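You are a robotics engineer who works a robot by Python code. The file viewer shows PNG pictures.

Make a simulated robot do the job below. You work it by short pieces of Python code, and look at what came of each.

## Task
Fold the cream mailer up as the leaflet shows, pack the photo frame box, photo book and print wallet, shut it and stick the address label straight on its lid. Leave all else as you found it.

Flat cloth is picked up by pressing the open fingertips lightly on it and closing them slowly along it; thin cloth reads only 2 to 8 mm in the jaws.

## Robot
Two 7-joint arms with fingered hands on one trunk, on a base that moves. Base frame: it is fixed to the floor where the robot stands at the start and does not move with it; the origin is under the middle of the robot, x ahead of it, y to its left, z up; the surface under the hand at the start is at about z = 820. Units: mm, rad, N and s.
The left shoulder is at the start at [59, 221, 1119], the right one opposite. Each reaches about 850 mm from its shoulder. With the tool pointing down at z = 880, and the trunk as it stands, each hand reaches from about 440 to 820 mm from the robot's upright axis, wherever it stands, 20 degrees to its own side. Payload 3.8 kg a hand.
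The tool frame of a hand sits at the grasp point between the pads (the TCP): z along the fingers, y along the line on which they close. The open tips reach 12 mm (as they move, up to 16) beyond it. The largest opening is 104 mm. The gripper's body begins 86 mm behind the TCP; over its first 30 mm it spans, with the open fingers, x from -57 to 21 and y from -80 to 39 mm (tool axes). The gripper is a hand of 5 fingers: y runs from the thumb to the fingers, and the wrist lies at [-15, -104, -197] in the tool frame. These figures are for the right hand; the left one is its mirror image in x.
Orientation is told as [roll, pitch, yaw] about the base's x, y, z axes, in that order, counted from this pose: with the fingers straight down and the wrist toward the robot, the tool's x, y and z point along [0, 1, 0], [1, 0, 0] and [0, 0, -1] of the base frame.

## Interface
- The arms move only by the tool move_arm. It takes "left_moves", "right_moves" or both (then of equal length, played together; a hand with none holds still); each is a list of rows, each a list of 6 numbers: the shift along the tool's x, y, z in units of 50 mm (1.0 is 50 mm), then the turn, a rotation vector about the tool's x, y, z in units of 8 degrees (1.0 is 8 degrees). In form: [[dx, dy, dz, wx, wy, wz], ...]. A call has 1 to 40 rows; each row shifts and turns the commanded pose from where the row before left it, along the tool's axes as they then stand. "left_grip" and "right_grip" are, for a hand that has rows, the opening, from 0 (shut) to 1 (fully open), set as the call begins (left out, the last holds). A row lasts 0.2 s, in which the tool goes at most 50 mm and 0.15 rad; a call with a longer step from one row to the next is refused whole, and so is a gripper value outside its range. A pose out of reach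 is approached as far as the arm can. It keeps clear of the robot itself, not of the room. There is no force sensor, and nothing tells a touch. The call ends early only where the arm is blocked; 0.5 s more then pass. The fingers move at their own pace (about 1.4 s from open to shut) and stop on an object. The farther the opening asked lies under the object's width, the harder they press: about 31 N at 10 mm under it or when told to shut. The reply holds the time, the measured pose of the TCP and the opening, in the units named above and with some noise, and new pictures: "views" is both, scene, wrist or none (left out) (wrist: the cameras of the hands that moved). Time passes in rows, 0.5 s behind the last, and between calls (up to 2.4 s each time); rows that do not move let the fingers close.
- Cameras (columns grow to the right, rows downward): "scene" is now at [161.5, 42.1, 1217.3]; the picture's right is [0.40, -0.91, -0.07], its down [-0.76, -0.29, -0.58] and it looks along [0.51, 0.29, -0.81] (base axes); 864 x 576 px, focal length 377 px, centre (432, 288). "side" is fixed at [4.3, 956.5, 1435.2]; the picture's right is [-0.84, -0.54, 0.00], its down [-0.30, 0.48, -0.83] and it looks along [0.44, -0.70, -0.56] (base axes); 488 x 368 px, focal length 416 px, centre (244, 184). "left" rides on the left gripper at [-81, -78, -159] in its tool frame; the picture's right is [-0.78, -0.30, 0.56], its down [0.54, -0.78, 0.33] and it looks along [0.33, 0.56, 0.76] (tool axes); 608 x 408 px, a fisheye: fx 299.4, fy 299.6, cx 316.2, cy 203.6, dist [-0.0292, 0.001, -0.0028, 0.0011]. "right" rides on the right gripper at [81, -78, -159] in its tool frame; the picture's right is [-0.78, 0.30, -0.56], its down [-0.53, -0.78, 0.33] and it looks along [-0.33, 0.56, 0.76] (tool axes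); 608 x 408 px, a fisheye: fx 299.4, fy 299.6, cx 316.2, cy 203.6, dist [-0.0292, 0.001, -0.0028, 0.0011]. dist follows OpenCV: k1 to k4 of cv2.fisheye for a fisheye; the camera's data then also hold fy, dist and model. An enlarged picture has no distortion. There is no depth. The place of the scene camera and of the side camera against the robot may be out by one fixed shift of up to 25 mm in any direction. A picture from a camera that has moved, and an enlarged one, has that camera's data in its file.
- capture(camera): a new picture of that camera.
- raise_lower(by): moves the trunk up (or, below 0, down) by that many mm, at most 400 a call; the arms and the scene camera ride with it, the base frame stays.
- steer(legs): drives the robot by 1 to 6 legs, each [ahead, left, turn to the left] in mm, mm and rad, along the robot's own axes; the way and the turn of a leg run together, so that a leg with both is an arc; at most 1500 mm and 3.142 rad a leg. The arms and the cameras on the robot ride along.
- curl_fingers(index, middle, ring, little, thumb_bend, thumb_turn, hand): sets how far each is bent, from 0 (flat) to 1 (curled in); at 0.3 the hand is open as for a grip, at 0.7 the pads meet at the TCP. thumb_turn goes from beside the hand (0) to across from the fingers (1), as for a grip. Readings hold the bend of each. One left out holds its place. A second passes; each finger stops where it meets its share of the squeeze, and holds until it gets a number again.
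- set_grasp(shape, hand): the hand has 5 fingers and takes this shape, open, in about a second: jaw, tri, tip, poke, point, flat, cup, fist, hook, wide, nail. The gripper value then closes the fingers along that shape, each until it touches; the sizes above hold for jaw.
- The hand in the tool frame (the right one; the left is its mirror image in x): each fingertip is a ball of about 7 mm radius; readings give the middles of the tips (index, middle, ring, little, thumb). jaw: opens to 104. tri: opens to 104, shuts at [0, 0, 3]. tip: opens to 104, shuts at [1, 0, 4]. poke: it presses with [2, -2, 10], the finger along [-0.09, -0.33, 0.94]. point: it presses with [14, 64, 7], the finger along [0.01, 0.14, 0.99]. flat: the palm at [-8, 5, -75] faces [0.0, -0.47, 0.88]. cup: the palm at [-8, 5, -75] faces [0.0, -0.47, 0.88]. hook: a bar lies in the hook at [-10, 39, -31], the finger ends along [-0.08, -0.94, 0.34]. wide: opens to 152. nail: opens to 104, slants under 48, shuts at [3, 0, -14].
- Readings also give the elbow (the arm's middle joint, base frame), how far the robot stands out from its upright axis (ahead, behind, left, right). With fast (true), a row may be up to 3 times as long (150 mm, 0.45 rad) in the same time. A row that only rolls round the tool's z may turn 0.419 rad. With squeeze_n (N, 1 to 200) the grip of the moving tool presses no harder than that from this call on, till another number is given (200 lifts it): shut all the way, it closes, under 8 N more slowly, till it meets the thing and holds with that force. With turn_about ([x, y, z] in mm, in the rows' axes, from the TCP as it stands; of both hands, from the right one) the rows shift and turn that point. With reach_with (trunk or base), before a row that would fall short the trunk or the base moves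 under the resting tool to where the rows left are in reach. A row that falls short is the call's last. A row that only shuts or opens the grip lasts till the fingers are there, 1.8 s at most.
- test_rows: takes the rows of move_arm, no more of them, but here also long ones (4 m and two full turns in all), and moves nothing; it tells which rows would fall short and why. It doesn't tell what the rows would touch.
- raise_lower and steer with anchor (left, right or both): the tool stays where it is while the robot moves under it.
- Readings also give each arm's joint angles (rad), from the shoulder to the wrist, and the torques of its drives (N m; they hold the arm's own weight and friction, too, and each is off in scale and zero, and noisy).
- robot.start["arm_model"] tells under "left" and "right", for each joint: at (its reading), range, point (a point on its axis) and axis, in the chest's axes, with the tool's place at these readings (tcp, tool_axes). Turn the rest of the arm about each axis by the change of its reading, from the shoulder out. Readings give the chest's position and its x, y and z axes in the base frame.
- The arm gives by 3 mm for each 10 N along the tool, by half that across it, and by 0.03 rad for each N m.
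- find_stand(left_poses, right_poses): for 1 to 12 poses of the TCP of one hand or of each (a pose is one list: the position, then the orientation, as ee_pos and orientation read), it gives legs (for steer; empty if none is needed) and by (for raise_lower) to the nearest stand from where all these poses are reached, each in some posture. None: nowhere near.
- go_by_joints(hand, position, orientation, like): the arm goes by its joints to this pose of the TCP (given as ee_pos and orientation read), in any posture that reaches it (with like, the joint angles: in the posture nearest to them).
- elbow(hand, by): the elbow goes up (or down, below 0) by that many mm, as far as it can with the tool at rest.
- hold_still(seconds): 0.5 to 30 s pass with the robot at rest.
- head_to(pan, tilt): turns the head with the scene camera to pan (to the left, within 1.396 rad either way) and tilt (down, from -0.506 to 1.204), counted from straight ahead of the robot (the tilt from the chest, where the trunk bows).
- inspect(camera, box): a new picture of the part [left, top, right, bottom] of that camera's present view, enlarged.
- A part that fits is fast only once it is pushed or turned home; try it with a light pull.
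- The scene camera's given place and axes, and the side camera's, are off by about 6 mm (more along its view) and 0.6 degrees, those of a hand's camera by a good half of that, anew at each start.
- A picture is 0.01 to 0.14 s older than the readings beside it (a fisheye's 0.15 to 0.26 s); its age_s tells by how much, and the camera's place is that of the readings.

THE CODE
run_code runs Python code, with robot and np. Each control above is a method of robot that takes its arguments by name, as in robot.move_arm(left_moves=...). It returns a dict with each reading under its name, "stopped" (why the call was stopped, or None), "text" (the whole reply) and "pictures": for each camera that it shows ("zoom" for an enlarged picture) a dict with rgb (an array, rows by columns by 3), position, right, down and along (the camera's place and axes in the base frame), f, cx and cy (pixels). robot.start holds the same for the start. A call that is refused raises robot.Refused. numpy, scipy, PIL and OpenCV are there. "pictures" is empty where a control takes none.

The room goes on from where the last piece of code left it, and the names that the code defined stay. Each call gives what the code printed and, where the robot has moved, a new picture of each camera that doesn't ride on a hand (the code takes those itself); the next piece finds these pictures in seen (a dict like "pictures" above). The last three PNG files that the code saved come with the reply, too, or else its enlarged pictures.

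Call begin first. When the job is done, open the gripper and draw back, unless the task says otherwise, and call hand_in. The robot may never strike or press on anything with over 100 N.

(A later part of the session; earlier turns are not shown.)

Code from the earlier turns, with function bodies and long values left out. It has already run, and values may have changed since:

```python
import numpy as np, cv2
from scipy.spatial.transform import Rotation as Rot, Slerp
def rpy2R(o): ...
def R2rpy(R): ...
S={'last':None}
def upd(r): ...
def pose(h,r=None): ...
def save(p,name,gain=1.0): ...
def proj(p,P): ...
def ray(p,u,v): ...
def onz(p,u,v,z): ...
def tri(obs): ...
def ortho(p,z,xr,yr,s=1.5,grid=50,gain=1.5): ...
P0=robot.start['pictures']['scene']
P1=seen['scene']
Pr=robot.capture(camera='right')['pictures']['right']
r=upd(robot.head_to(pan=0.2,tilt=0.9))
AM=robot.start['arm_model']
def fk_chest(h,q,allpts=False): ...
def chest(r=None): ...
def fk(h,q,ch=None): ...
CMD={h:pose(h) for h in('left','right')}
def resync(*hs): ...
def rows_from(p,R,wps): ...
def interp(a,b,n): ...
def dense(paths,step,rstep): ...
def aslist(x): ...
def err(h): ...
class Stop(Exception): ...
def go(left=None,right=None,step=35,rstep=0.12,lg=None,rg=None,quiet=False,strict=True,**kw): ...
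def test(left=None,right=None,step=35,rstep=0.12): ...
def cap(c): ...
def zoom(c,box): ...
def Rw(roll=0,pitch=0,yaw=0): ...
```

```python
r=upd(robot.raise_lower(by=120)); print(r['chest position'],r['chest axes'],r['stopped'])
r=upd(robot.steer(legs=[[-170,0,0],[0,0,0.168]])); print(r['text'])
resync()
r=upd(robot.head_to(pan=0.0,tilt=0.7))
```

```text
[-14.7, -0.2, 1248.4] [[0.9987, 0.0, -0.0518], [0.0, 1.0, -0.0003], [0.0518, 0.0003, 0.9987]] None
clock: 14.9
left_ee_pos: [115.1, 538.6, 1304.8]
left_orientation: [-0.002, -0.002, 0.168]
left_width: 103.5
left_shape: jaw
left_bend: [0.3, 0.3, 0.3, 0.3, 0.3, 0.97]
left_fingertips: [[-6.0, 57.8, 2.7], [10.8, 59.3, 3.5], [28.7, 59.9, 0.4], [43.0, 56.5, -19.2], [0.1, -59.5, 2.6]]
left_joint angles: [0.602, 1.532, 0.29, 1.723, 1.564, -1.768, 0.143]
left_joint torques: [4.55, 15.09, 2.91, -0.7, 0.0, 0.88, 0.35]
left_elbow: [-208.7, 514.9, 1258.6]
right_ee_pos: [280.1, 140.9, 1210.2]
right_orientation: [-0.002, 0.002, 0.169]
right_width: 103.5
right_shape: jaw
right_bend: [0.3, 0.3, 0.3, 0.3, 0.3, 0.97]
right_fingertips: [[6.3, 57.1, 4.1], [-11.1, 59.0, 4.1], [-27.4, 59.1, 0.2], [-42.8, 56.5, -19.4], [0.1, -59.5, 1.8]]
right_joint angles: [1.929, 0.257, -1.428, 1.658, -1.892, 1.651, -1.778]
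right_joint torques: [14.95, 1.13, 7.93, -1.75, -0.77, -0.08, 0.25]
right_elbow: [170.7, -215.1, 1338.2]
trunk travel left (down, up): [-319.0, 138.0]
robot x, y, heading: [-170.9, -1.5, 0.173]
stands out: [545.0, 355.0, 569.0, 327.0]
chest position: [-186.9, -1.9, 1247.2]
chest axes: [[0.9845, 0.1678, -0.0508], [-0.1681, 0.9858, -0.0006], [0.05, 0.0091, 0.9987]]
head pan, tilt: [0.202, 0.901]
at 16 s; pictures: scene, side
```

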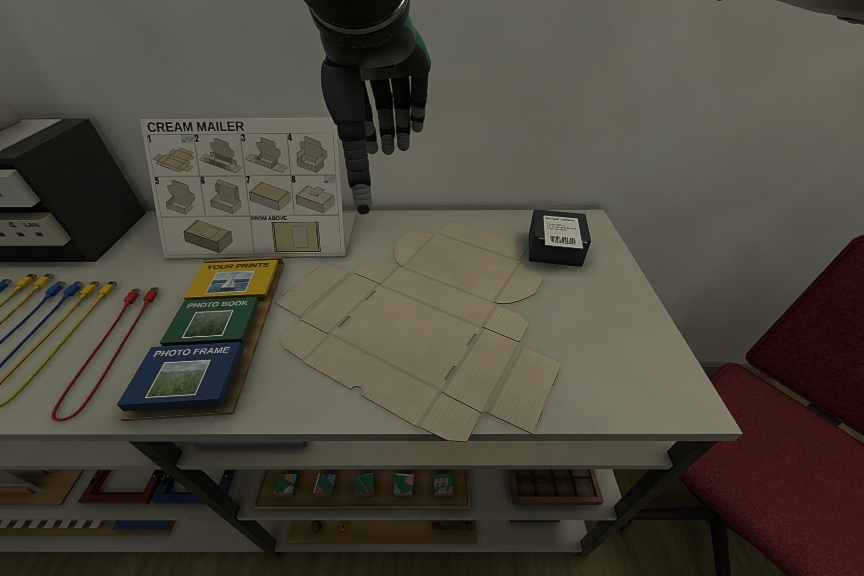

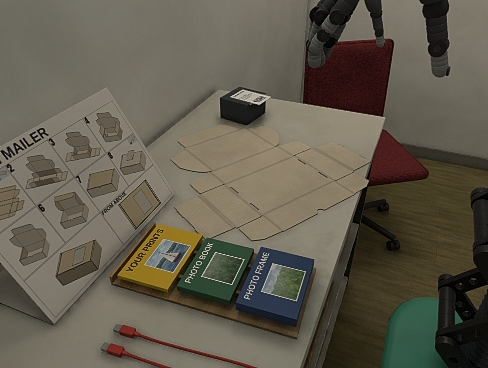

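```python
Ps=seen['scene']
a=onz(Ps,0,434,820); b=onz(Ps,742,433,820); print(a,b,np.degrees(np.arctan2(b[0]-a[0],a[1]-b[1])))
TH=0.17
WZ=Rot.from_euler('z',TH).as_matrix()   # work->base
def pose(h,r=None):
    r=r or S['last']
    return WZ.T@np.array(r[h+'_ee_pos']), WZ.T@rpy2R(r[h+'_orientation'])
def chest(r=None):
    r=r or S['last']; return WZ.T@np.array(r['chest position']),WZ.T@np.array(r['chest axes']).T
CAL={}
def conv(p,c):
    q=dict(p); q['cam']=c
    for k in('position','right','down','along'): q[k]=WZ.T@np.array(p[k],float)
    q['raw']={k:q[k].copy() for k in('position','right','down','along')}
    return q
def cap(c): return conv(robot.capture(camera=c)['pictures'][c],c)
def zoom(c,box): return conv(robot.inspect(camera=c,box=[int(b) for b in box])['pictures']['zoom'],c)
def tips(h,r=None):
    r=r or S['last']; p,R=pose(h,r); return np.array(r[h+'_fingertips'])@R.T+p
resync()
print(CMD)
print(test(right=[((330,-150,1150),Rw())],left=[((300,300,1150),Rw())]))
z=zoom('right',[150,100,450,300]); print({k:(v if k!='rgb' else v.shape) for k,v in z.items()})
```

```text
[106.02 703.15 820.  ] [ 295.92 -390.85  820.  ] 9.847467185741236
{'left': (array([ 206.14,  510.48, 1305.8 ]), array([[ 0.,  1., -0.],
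       [ 1., -0., -0.],
       [-0.,  0., -1.]])), 'right': (array([ 302.28,   89.96, 1208.6 ]), array([[ 0.,  1., -0.],
       [ 1., -0., -0.],
       [-0., -0., -1.]]))}
every row is in reach
left fingertips at the last pose, as now bent (base frame): [[303.0, 350.0, 1148.0], [301.0, 367.0, 1147.0], [299.0, 384.0, 1151.0], [294.0, 398.0, 1170.0], [187.0, 336.0, 1149.0]]
right fingertips at the last pose, as now bent (base frame): [[406.0, -75.0, 1148.0], [410.0, -92.0, 1147.0], [412.0, -108.0, 1151.0], [413.0, -124.0, 1170.0], [291.0, -101.0, 1149.0]]
{'position': array([ 223.93,  171.99, 1367.6 ]), 'right': array([ 0.3 , -0.78,  0.56]), 'down': array([-0.78, -0.54, -0.33]), 'along': array([ 0.55, -0.34, -0.76]), 'f': 519.7, 'cx': 344.0, 'cy': 312.0, 'age_s': 0.209, 'rgb': (608, 608, 3), 'cam': 'right', 'raw': {'position': array([ 223.93,  171.99, 1367.6 ]), 'right': array([ 0.3 , -0.78,  0.56]), 'down': array([-0.78, -0.54, -0.33]), 'along': array([ 0.55, -0.34, -0.76])}}
at 16 s; pictures: scene, side, 030_zoom.png
```

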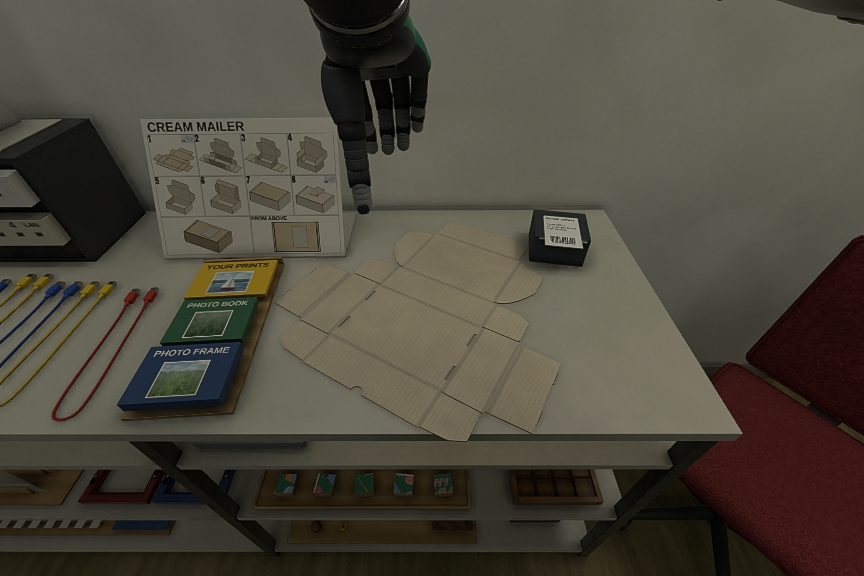

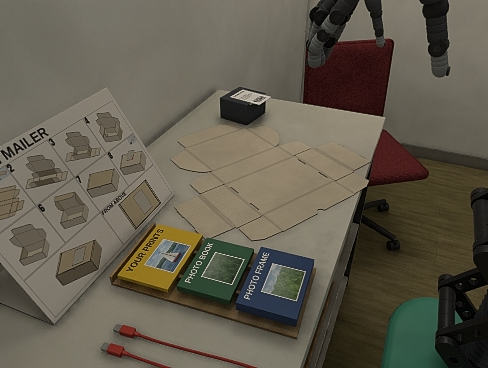

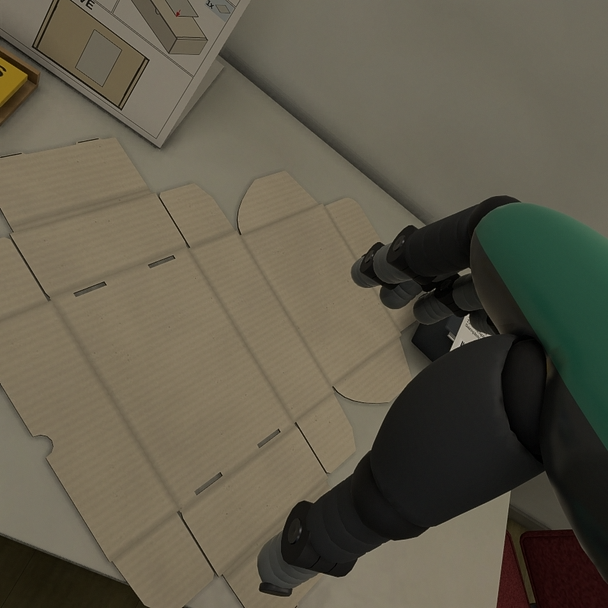

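```python
CALP=[]
def grab(h):
    robot.hold_still(seconds=0.5)
    b=[60,30,440,330] if h=='right' else [190,30,570,330]
    CALP.append(zoom(h,b))
go(right=((330,-150,1150),Rw()),left=((280,400,1180),Rw()))
for pan,tilt,box in[(0,0.7,[130,110,430,430]),(0.35,0.75,[250,100,600,420]),(-0.2,0.6,[30,130,400,520]),(0.1,0.95,[130,0,500,330])]:
    upd(robot.head_to(pan=pan,tilt=tilt)); robot.hold_still(seconds=0.5); CALP.append(cap('scene')); CALP.append(zoom('scene',box))
upd(robot.head_to(pan=0,tilt=0.75))
for p,R in[((280,480,1150),Rw(0,0,0)),((330,430,1050),Rw(0,0,20)),((300,330,1100),Rw(0,-15,40)),((380,560,1080),Rw(0,0,-15)),((250,400,1020),Rw(-15,-15,10)),((350,380,1000),Rw(10,10,10))]:
    print(test(left=[(p,R)]).split('\n')[0])
    go(left=(p,R)); grab('left')
go(left=((220,520,1150),Rw()))
ims=[cv2.resize(p['rgb'],(400,400)) for p in CALP[-6:]]
save(np.vstack([np.hstack(ims[:3]),np.hstack(ims[3:])]),'a.png',1.4)
```

```text
left [ 279.18  398.11 1180.3 ] err [-0.82 -1.89  0.3 ] [-0.   -0.   -0.11] w 103.5
right [ 329.19 -146.91 1152.  ] err [-0.81  3.09  2.  ] [-0.11  0.23 -0.06] w 103.5
every row is in reach
left [ 279.39  479.75 1150.6 ] err [-0.61 -0.25  0.6 ] [-0.11  0.   -0.11] w 103.5
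every row is in reach
left [ 331.97  429.63 1050.9 ] err [ 1.97 -0.37  0.9 ] [-0.07  0.03 -0.18] w 103.5
every row is in reach
left [ 300.68  329.48 1099.9 ] err [ 0.68 -0.52 -0.1 ] [-0.04 -0.12 -0.27] w 103.5
every row is in reach
left [ 378.39  559.35 1080.9 ] err [-1.61 -0.65  0.9 ] [ 0.11 -0.03 -0.07] w 103.5
every row is in reach
left [ 250.4   400.71 1019.8 ] err [ 0.4   0.71 -0.2 ] [-0.02 -0.25  0.12] w 103.5
every row is in reach
left [ 349.07  379.11 1000.  ] err [-0.93 -0.89 -0.  ] [ 0.09  0.28 -0.11] w 103.5
left [ 221.69  520.09 1150.4 ] err [1.69 0.09 0.4 ] [ 0.34 -0.06 -0.17] w 103.5
at 41 s; pictures: scene, side, a.png
```

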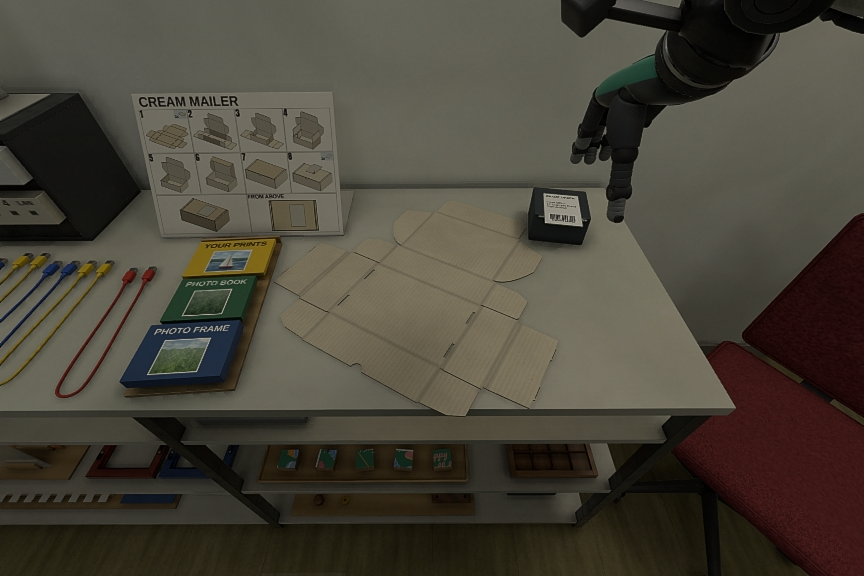

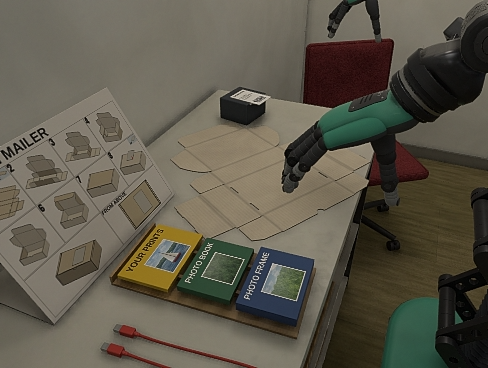

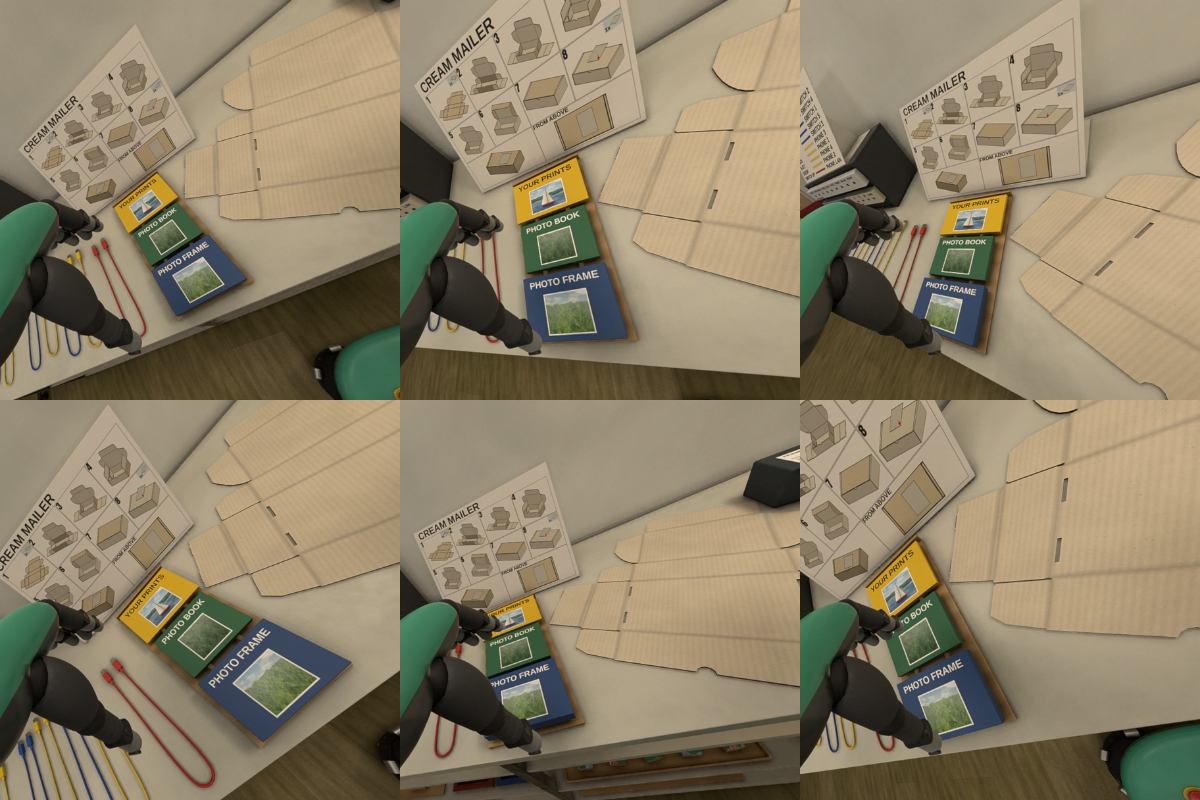

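```python
for p,R in[((330,50,1150),Rw(0,0,20)),((380,150,1080),Rw(0,0,20)),((330,200,1050),Rw(0,-10,50)),((400,100,1020),Rw(15,-10,10)),((300,220,1120),Rw(10,-10,30)),((450,200,1050),Rw(0,0,60))]:
    t=test(right=[(p,R)]).split('\n')[0]; print(t)
    if 'every' in t: go(right=(p,R)); grab('right')
go(right=((330,-150,1150),Rw()))
ims=[cv2.resize(p['rgb'],(400,400)) for p in CALP[-6:]]
save(np.vstack([np.hstack(ims[:3]),np.hstack(ims[3:])]),'a.png',1.4)
CALP.append(zoom('side',[0,80,330,368])); CALP.append(zoom('side',[0,90,180,300]));CALP.append(zoom('side',[110,200,320,340]))
```

```text
every row is in reach
right [ 329.35   49.09 1152.2 ] err [-0.65 -0.91  2.2 ] [ 0.03  0.25 -0.23] w 103.5
every row is in reach
right [ 380.33  149.81 1083.1 ] err [ 0.33 -0.19  3.1 ] [ 0.03  0.25 -0.23] w 103.5
every row is in reach
right [ 328.62  200.29 1051.3 ] err [-1.38  0.29  1.3 ] [ 0.06 -0.05  0.19] w 103.5
every row is in reach
right [ 397.03  101.09 1022.  ] err [-2.97  1.09  2.  ] [ 0.21  0.18 -0.33] w 103.5
every row is in reach
right [ 299.34  217.09 1120.6 ] err [-0.66 -2.91  0.6 ] [-0.39  0.27  0.16] w 103.5
right hand would fall short: row 1 (row 1: joint 7 at its end (1 is at the shoulder); short by 49.0 mm and 0.175 rad; the last pose is in reach with the trunk moved by -50.0 mm; with reach_with the robot looks for a place from which the rows are in reach)
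right [ 328.36 -151.74 1151.2 ] err [-1.64 -1.74  1.2 ] [0.23 0.29 0.06] w 103.5
at 54 s; pictures: scene, side, a.png
```

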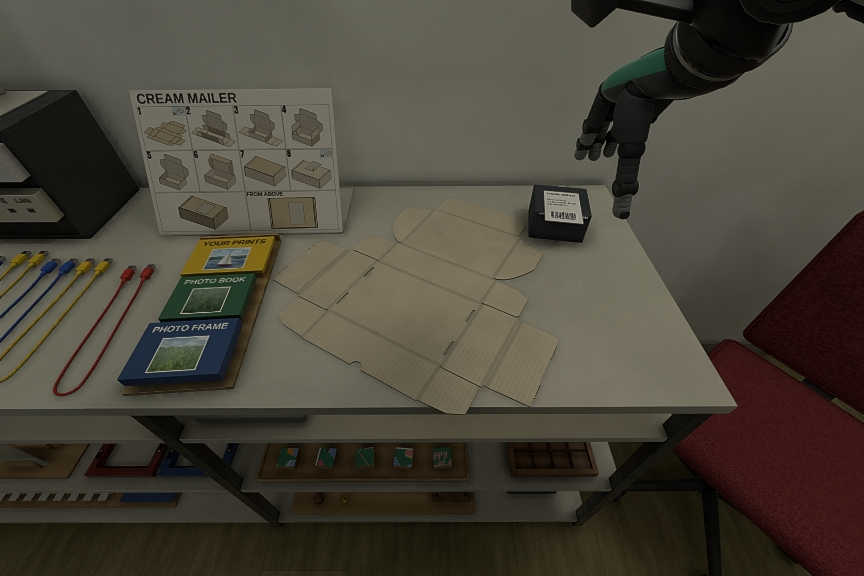

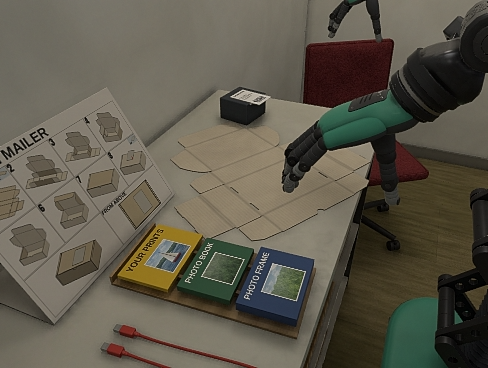

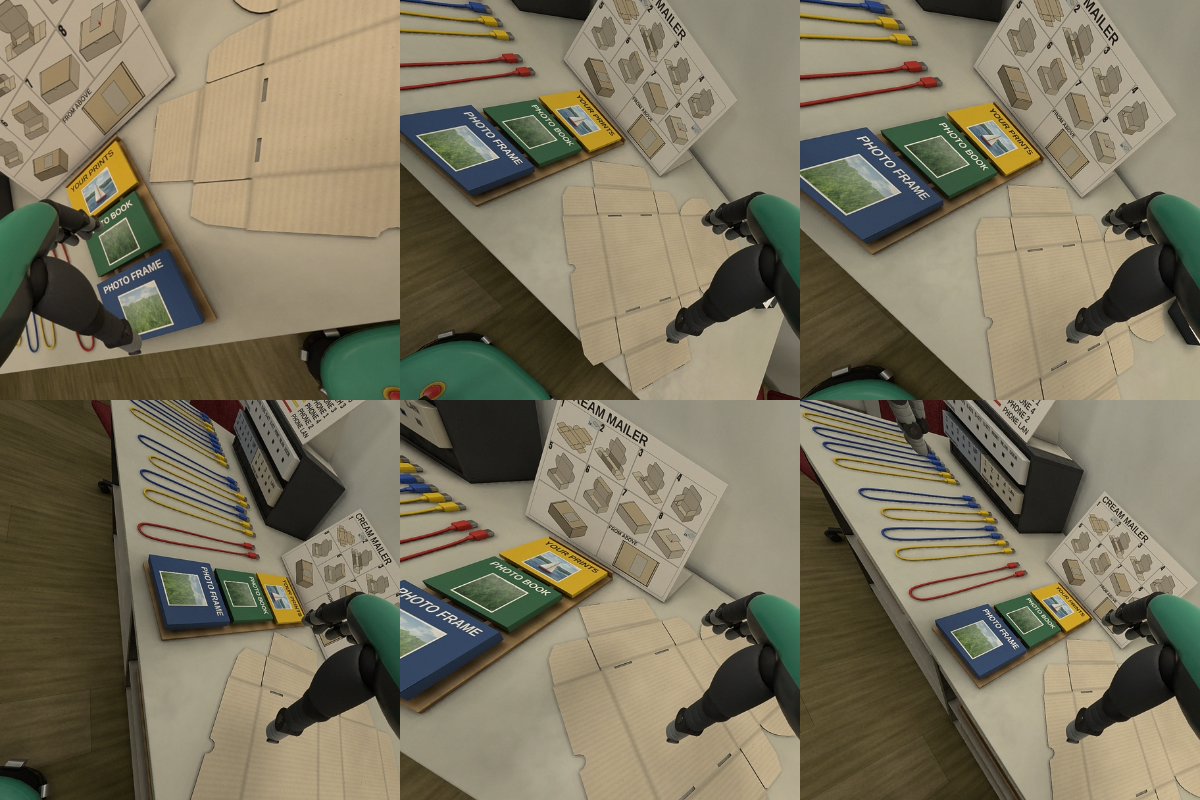

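```python
from scipy.optimize import least_squares
import itertools
sift=cv2.SIFT_create(4000,contrastThreshold=0.02)
F=[]
for p in CALP:
    g=cv2.cvtColor(p['rgb'],cv2.COLOR_RGB2GRAY); g=cv2.normalize(g,None,0,255,cv2.NORM_MINMAX)
    g2=cv2.resize(g,None,fx=2,fy=2,interpolation=cv2.INTER_CUBIC)
    k,d=sift.detectAndCompute(g2,None); d=np.sqrt(d/(d.sum(1,keepdims=True)+1e-6))
    uv=(np.array([x.pt for x in k])+0.5)/2 -0.125 # pixel edge convention
    F.append((uv,d.astype(np.float32)))
def camM(p): return np.stack([p['raw']['right'],p['raw']['down'],p['raw']['along']],1)
def camrays(p,uv):
    d=np.stack([(uv[:,0]-p['cx'])/p['f'],(uv[:,1]-p['cy'])/p['f'],np.ones(len(uv))],1); return d/np.linalg.norm(d,axis=1,keepdims=True)
bf=cv2.BFMatcher(); M=[]
for i,j in itertools.combinations(range(len(CALP)),2):
    pi,pj=CALP[i],CALP[j]; b=pj['position']-pi['position']
    if np.linalg.norm(b)<60: continue
    mm=[m for m,n in bf.knnMatch(F[i][1],F[j][1],k=2) if m.distance<0.75*n.distance]
    if len(mm)<8: continue
    a=camrays(pi,F[i][0][[m.queryIdx for m in mm]]); c=camrays(pj,F[j][0][[m.trainIdx for m in mm]])
    A=a@camM(pi).T; C=c@camM(pj).T; n=np.cross(A,C); nn=np.linalg.norm(n,axis=1)+1e-9
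    dist=np.abs(n@b)/nn; t=(np.cross(b,C)*n).sum(1)/nn**2; X=pi['position']+A*t[:,None]
    ok=(dist<25)&(t>150)&(X[:,2]>780)&(X[:,2]<1150)&(X[:,0]>200)&(X[:,0]<900)&(nn>0.08)
    if ok.sum()>=8:
        idx=np.where(ok)[0][:60]; M.append((i,j,a[idx],c[idx]))
print(len(M),sum(len(m[2]) for m in M))
names=['scene','left','right','side']
def unpack(x):
    cal={n:(x[6*k:6*k+3],x[6*k+3:6*k+6]) for k,n in enumerate(names)}; return cal,x[24:27],x[27:].reshape(-1,6)
def camp(p,cal,sh,e=None):
    Mx=camM(p); rv,t=cal[p['cam']]
    pos=p['raw']['position']+Mx@t+(sh if p['cam'] in('scene','side') else 0); Mx=Mx@Rot.from_rotvec(np.radians(rv)).as_matrix()
    if e is not None: pos=pos+e[3:]; Mx=Rot.from_rotvec(np.radians(e[:3])).as_matrix()@Mx
    return pos,Mx
def res(x,split=False):
    cal,sh,E=unpack(x); cp=[camp(p,cal,sh,E[k]) for k,p in enumerate(CALP)]; out=[]
    for i,j,a,c in M:
        A=a@cp[i][1].T; C=c@cp[j][1].T; b=cp[j][0]-cp[i][0]; n=np.cross(A,C); out.append((n@b)/np.linalg.norm(n,axis=1)/0.5)
    o=np.concatenate(out)
    if split: return o*0.5
    o=np.sign(o)*np.sqrt(np.log1p(o**2))*0.5
    pr=[np.concatenate([cal[n][0]/(0.5 if n in('scene','side') else 0.3),cal[n][1]/(6 if n in('scene','side') else 3)]) for n in names]
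    return np.concatenate([o]+pr+[sh/12,(E/np.array([.08,.08,.08,.5,.5,.5])).ravel()])
x0=np.zeros(27+6*len(CALP)); print('before',np.median(np.abs(res(x0,True))))
sol=least_squares(res,x0,max_nfev=60); cal,sh,E=unpack(sol.x); print('after',np.median(np.abs(res(sol.x,True))))
print(cal,sh); print(E.std(0))
from collections import Counter
print(Counter([tuple(sorted((CALP[i]['cam'],CALP[j]['cam']))) for i,j,a,c in M]))
```

```text
198 11396
before 5.0760273792703945
after 0.26183271652244366
{'scene': (array([-0.01,  0.02,  0.34]), array([1.99, 1.2 , 1.83])), 'left': (array([ 0.14,  0.07, -0.3 ]), array([-1.97, -0.32,  2.07])), 'right': (array([-0.11,  0.14,  0.05]), array([-2.39,  3.11, -1.28])), 'side': (array([-0.34, -0.41, -0.03]), array([5.19, 0.35, 2.39]))} [3.64 8.25 8.6 ]
[0.03 0.05 0.03 0.31 0.3  0.32]
Counter({('left', 'scene'): 48, ('right', 'scene'): 40, ('left', 'right'): 29, ('scene', 'side'): 20, ('left', 'side'): 18, ('left', 'left'): 15, ('right', 'side'): 15, ('right', 'right'): 10, ('scene', 'scene'): 3})
at 54 s; pictures: none, as the robot has not moved
```

```python
CAL=cal; SH=sh
def conv(p,c):
    q=dict(p); q['cam']=c
    q['raw']={k:WZ.T@np.array(p[k],float) for k in('position','right','down','along')}
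    return fix(q)
def fix(q,e=None):
    pos,Mx=camp(q,CAL,SH,e); q['position']=pos; q['right'],q['down'],q['along']=Mx.T; return q
for k,p in enumerate(CALP): fix(p,E[k])
_ortho=ortho
def orth(p,z,xr,yr,s=1.5,grid=50,gain=1.5):
    q=dict(p); q['cx']=p['cx']-0.5; q['cy']=p['cy']-0.5
    return _ortho(q,z,xr,yr,s,grid,gain)
# height of blank by photo consistency
def ncc(a,b):
    a=cv2.cvtColor(a,cv2.COLOR_RGB2GRAY).astype(np.float32); b=cv2.cvtColor(b,cv2.COLOR_RGB2GRAY).astype(np.float32)
    a=cv2.GaussianBlur(a,(0,0),1)-cv2.GaussianBlur(a,(0,0),8); b=cv2.GaussianBlur(b,(0,0),1)-cv2.GaussianBlur(b,(0,0),8)
    return (a*b).sum()/np.sqrt((a*a).sum()*(b*b).sum())
for (i,j) in[(9,17),(13,17),(9,15),(11,15)]:
    zs=np.arange(810,836,1.); sc=[ncc(orth(CALP[i],z,(420,580),(130,260),1.5,0,1),orth(CALP[j],z,(420,580),(130,260),1.5,0,1)) for z in zs]
    print(i,j,zs[np.argmax(sc)],max(sc))
upd(robot.head_to(pan=0.05,tilt=0.75))
Pz=zoom('scene',[270,170,620,430]); save(Pz,'a.png',1.6)
save(orth(Pz,823,(200,830),(-250,380),1.7),'b.png')
```

```text
9 17 824.0 0.80608577
13 17 825.0 0.9473145
9 15 823.0 0.8360135
11 15 825.0 0.9124364
at 55 s; pictures: scene, side, a.png, b.png
```

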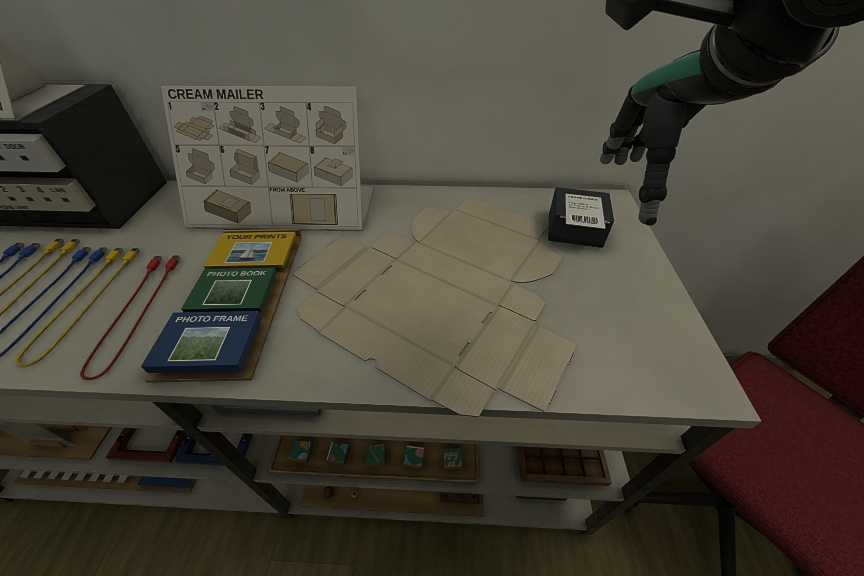

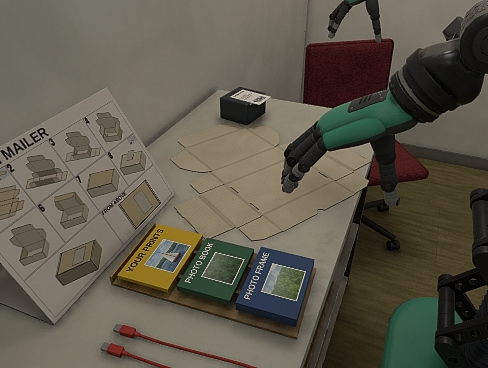

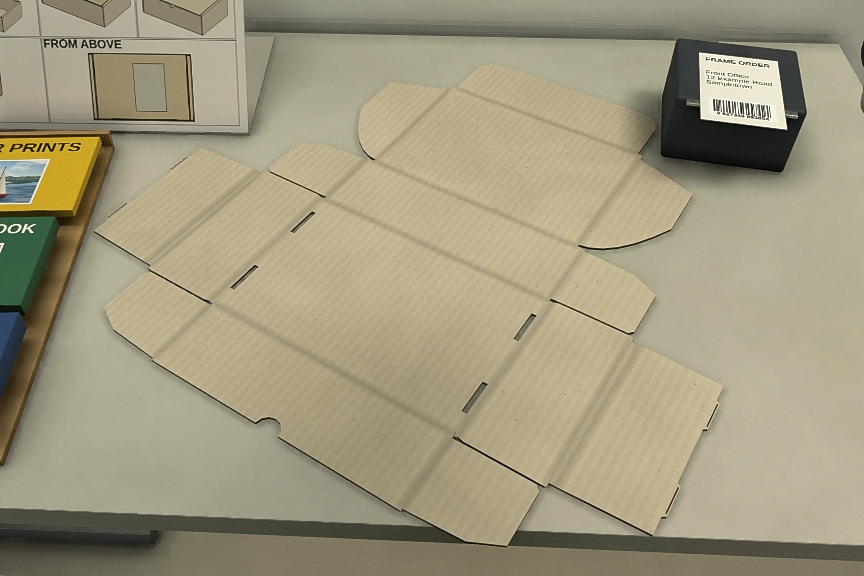

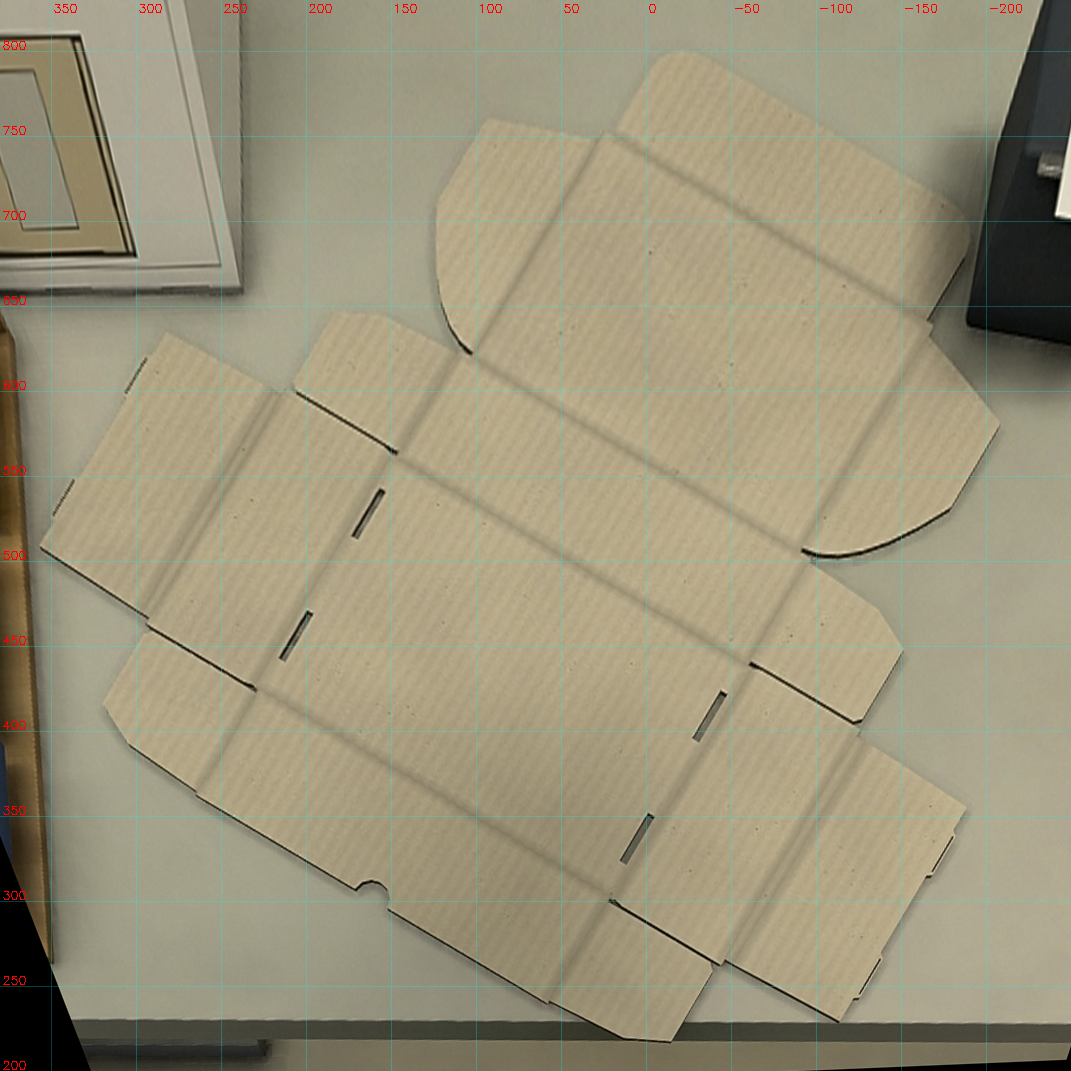

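```python
def inframe(p,o,yaw):
    Rz=Rot.from_euler('z',yaw,degrees=True).as_matrix(); q=dict(p)
    q['position']=Rz.T@(p['position']-np.array([o[0],o[1],0]))
    for k in('right','down','along'): q[k]=Rz.T@p[k]
    return q
o0=np.array([432.0,84.5]); yaw0=-30.7
im=orth(inframe(Pz,o0,yaw0),824,(-170,380),(-290,290),2.0,grid=20); save(im,'a.png')
REF=orth(inframe(Pz,o0,yaw0),824,(-170,380),(-290,290),2.0,grid=0,gain=1.0)
z=zoom('side',[160,115,380,250]); save(z,'b.png',1.3)
z=zoom('scene',[500,320,590,425]); save(z,'c.png',1.5)
```

```text
at 55 s; pictures: a.png, b.png, c.png
```

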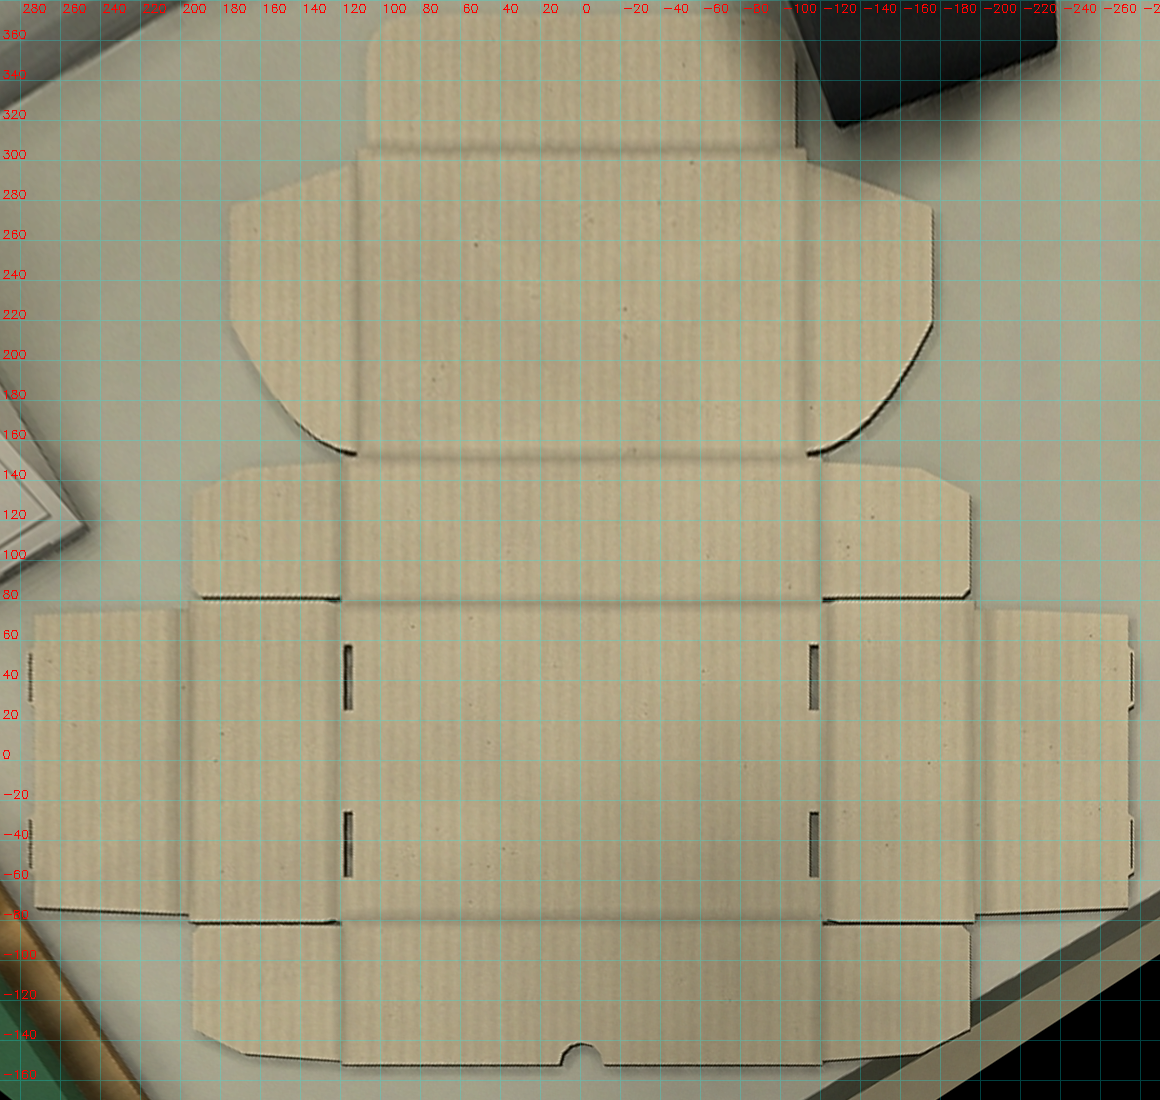

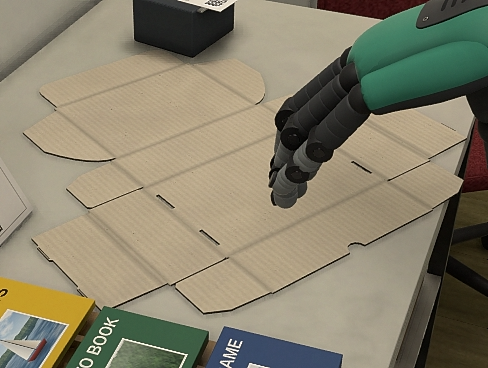

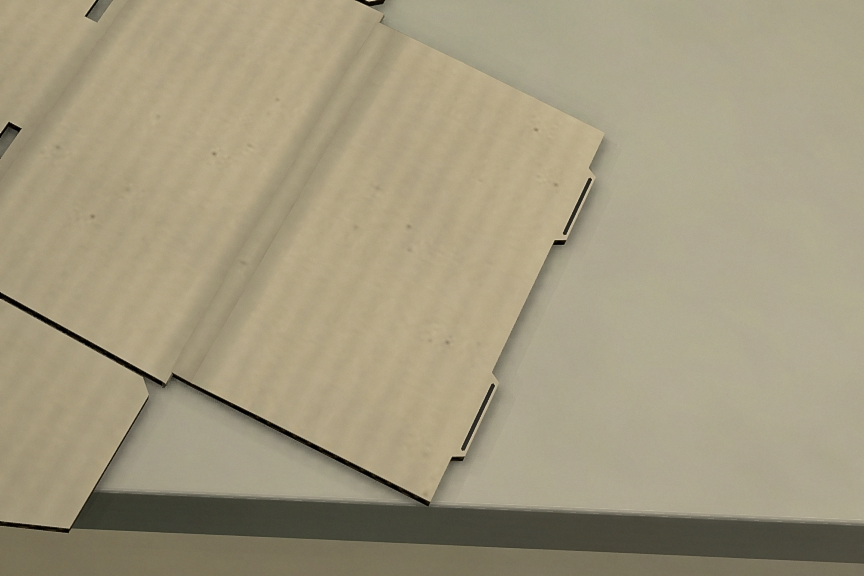

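```python
go(right=((330,-30,1080),Rw(0,0,60)))
upd(robot.head_to(pan=-0.1,tilt=0.45))
def zoomat(c,P,half,asp=1.5):
    p=cap(c); uv=proj(p,P); d=np.linalg.norm(np.asarray(P)-p['position']); hh=half*p['f']/d
    H,W=p['rgb'].shape[:2]
    return zoom(c,[max(0,uv[0]-hh*asp),max(0,uv[1]-hh),min(W,uv[0]+hh*asp),min(H,uv[1]+hh)])
ims=[]
for shp,g in[('jaw',1),('nail',0.45),('nail',0.1),('point',None),('poke',None),('flat',None)]:
    r=upd(robot.set_grasp(shape=shp,hand='right'))
    if g is not None: r=go(right=[CMD['right']]*8,rg=g,quiet=True)
    print(shp,g,r['right_bend'],r['right_fingertips'],r['right_width'])
    z=zoomat('scene',pose('right')[0]+[0,0,50],110,1.2); ims.append(cv2.resize(z['rgb'],(600,500)))
save(np.hstack(ims[:2]),'a.png',2.2);save(np.hstack(ims[2:4]),'b.png',2.2);save(np.hstack(ims[4:]),'c.png',2.2)
```

```text
right [ 327.85  -47.15 1093.3 ] err [ -2.15 -17.15  13.3 ] [-0.2   0.21 -9.41] w 103.5
jaw 1 [0.3, 0.3, 0.3, 0.3, 0.3, 0.97] [[6.3, 57.1, 4.1], [-11.1, 59.0, 4.1], [-27.4, 59.1, 0.2], [-42.8, 56.5, -19.4], [0.1, -59.5, 1.8]] 103.5
nail 0.45 [0.61, 0.93, 0.95, 0.96, 0.39, 1.0] [[1.8, 29.3, -13.5], [-9.1, -4.2, -47.4], [-25.0, -7.2, -54.9], [-35.9, -8.0, -62.2], [1.1, -31.1, -13.7]] 47.7
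nail 0.1 [0.74, 0.93, 0.95, 0.96, 0.5, 1.0] [[4.0, 12.7, -14.6], [-9.1, -4.2, -47.4], [-25.0, -7.2, -54.9], [-36.9, -8.2, -62.5], [3.4, -13.9, -14.9]] 10.9
point None [0.27, 0.98, 0.96, 0.97, 1.0, 0.56] [[13.4, 65.0, -1.4], [-9.8, -7.8, -54.4], [-25.4, -10.6, -56.8], [-37.1, -11.3, -61.9], [18.5, 33.1, -27.9]] 0.3
poke None [0.64, 0.91, 0.91, 0.92, 0.0, 0.07] [[1.4, 9.7, 6.3], [-9.0, -2.9, -44.3], [-25.3, -6.3, -48.7], [-38.0, -9.0, -55.9], [35.9, 40.5, -31.2]] 0.3
flat None [0.04, 0.05, 0.08, 0.12, 0.34, 0.1] [[9.8, 90.1, -18.0], [-11.6, 98.8, -11.6], [-32.2, 89.5, -14.8], [-55.5, 68.0, -28.9], [44.8, 55.1, -45.3]] 0.3
at 74 s; pictures: scene, side, a.png, b.png, c.png
```

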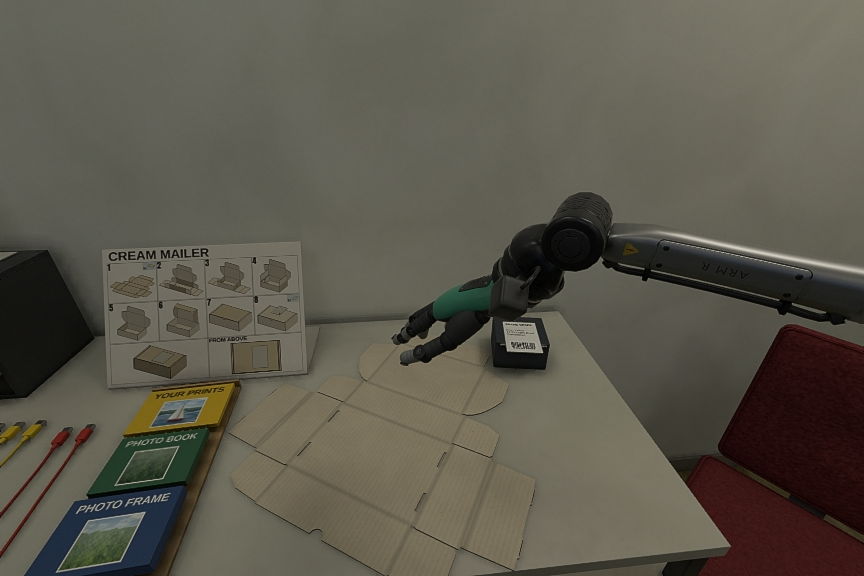

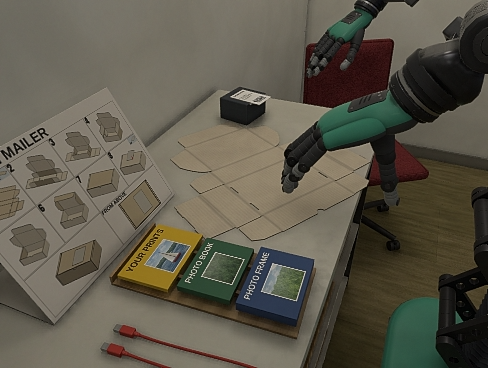

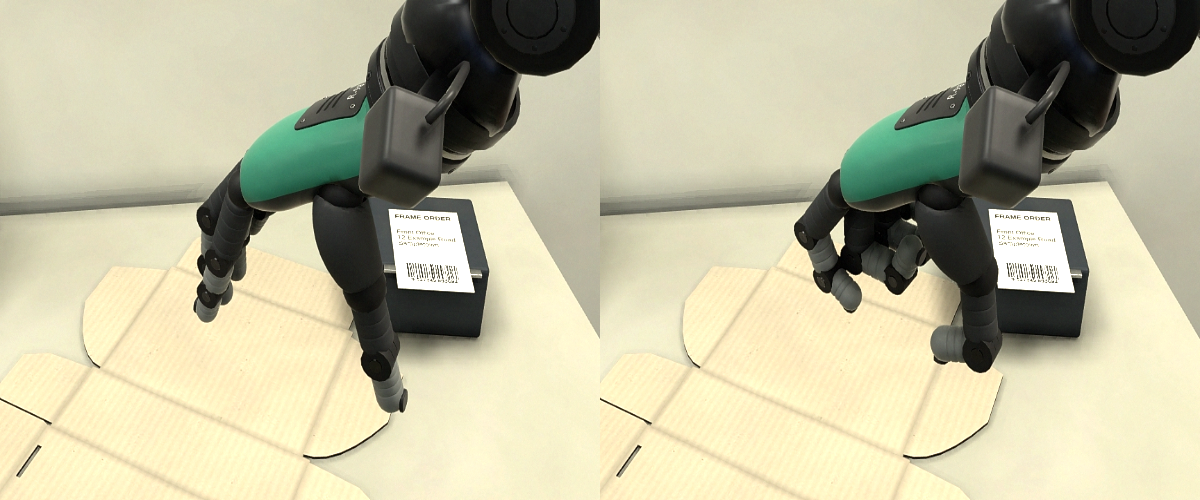

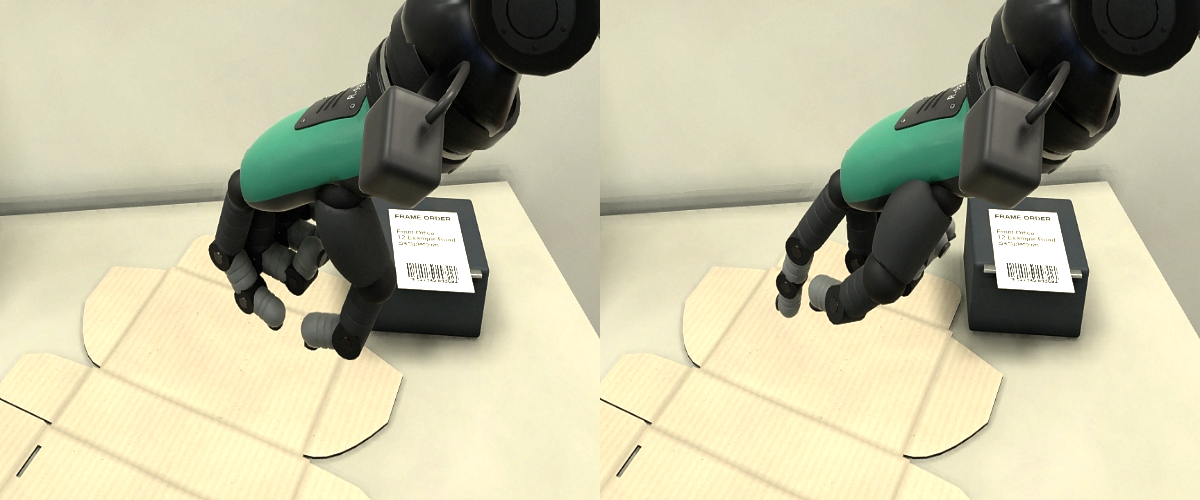

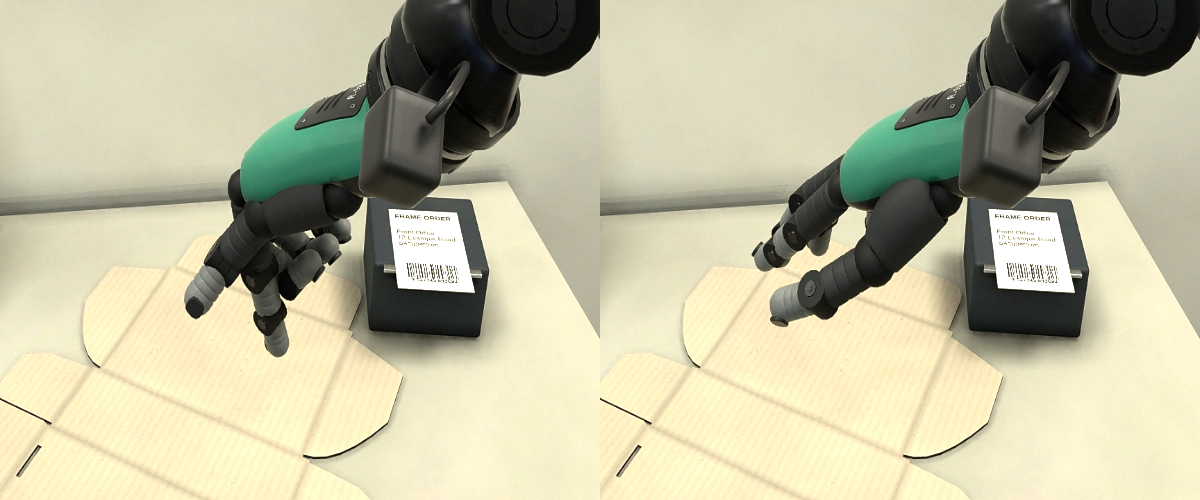

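```python
print(S['last']['text']); print(pose('right'), err('right'))
resync('right')
r=go(right=((330,-100,1080),Rw(0,0,20))); print(r['text'][:300]); print(r['right_joint angles'],r['left_joint angles'])
print(test(right=[((330,-30,1080),Rw(0,0,70))]))
```

```text
clock: 73.7
left_ee_pos: [129.5, 550.4, 1149.5]
left_orientation: [-0.003, -0.002, 0.166]
left_width: 103.5
left_shape: jaw
left_bend: [0.3, 0.3, 0.3, 0.3, 0.3, 0.97]
left_fingertips: [[-6.0, 57.8, 2.7], [10.8, 59.3, 3.5], [28.7, 59.9, 0.4], [43.0, 56.5, -19.2], [0.1, -59.5, 2.6]]
left_joint angles: [-0.01, 1.08, 0.747, 1.948, 1.223, -1.684, 0.026]
left_joint torques: [4.61, 17.91, 2.96, 2.55, 0.11, 0.95, 0.31]
left_elbow: [-215.9, 487.5, 1129.1]
right_ee_pos: [331.5, 9.0, 1093.0]
right_orientation: [0.002, 0.006, 1.049]
right_width: 0.3
right_shape: flat
right_bend: [0.04, 0.05, 0.08, 0.12, 0.34, 0.1]
right_fingertips: [[9.8, 90.1, -18.0], [-11.6, 98.8, -11.6], [-32.2, 89.5, -14.8], [-55.5, 68.0, -28.9], [44.8, 55.1, -45.3]]
right_joint angles: [1.686, 0.852, -1.532, 1.836, -1.58, 1.005, -3.016]
right_joint torques: [15.27, -0.03, 9.35, -0.39, -0.11, -0.78, 0.23]
right_elbow: [135.6, -375.3, 1268.0]
trunk travel left (down, up): [-319.0, 138.0]
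robot x, y, heading: [-170.8, -1.6, 0.173]
stands out: [594.0, 355.0, 554.0, 488.0]
chest position: [-185.4, -2.2, 1251.1]
chest axes: [[0.9847, 0.1675, -0.049], [-0.1677, 0.9858, -0.0001], [0.0483, 0.0084, 0.9988]]
head pan, tilt: [-0.098, 0.45]
(array([ 328.24,  -47.21, 1093.  ]), array([[-0.77,  0.64, -0.01],
       [ 0.64,  0.77, -0.  ],
       [ 0.  , -0.01, -1.  ]])) (array([ -1.76, -17.21,  13.  ]), array([-0.22,  0.29, -9.64]))
right [ 331.46 -101.74 1078.5 ] err [ 1.46 -1.74 -1.5 ] [ 0.08 -0.4  -0.23] w 0.3
clock: 75.3
left_ee_pos: [129.5, 550.3, 1149.6]
left_orientation: [-0.002, -0.002, 0.166]
left_width: 103.5
left_shape: jaw
left_bend: [0.3, 0.3, 0.3, 0.3, 0.3, 0.97]
left_fingertips: [[-6.0, 57.8, 2.7], [10.8, 59.3, 3.5], [28.7, 59.9, 0.4], [43.0, 56.5, -19.2], [0.1, -59.5, 2.6]]
left_joint angles:
[1.705, 0.974, -1.59, 2.009, -1.953, 1.108, -2.351] [-0.01, 1.08, 0.747, 1.948, 1.223, -1.684, 0.026]
right hand would fall short: row 1 (row 1: joint 7 at its end (1 is at the shoulder); short by 28.0 mm and 0.367 rad; another posture of the arm reaches the last pose; with reach_with the robot looks for a place from which the rows are in reach)
right fingertips at the last pose, as now bent (base frame): [[337.0, 120.0, 1100.0], [361.0, 129.0, 1099.0], [381.0, 116.0, 1104.0], [398.0, 90.0, 1116.0], [301.0, 89.0, 1127.0]]
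at 75 s; pictures: scene, side
```

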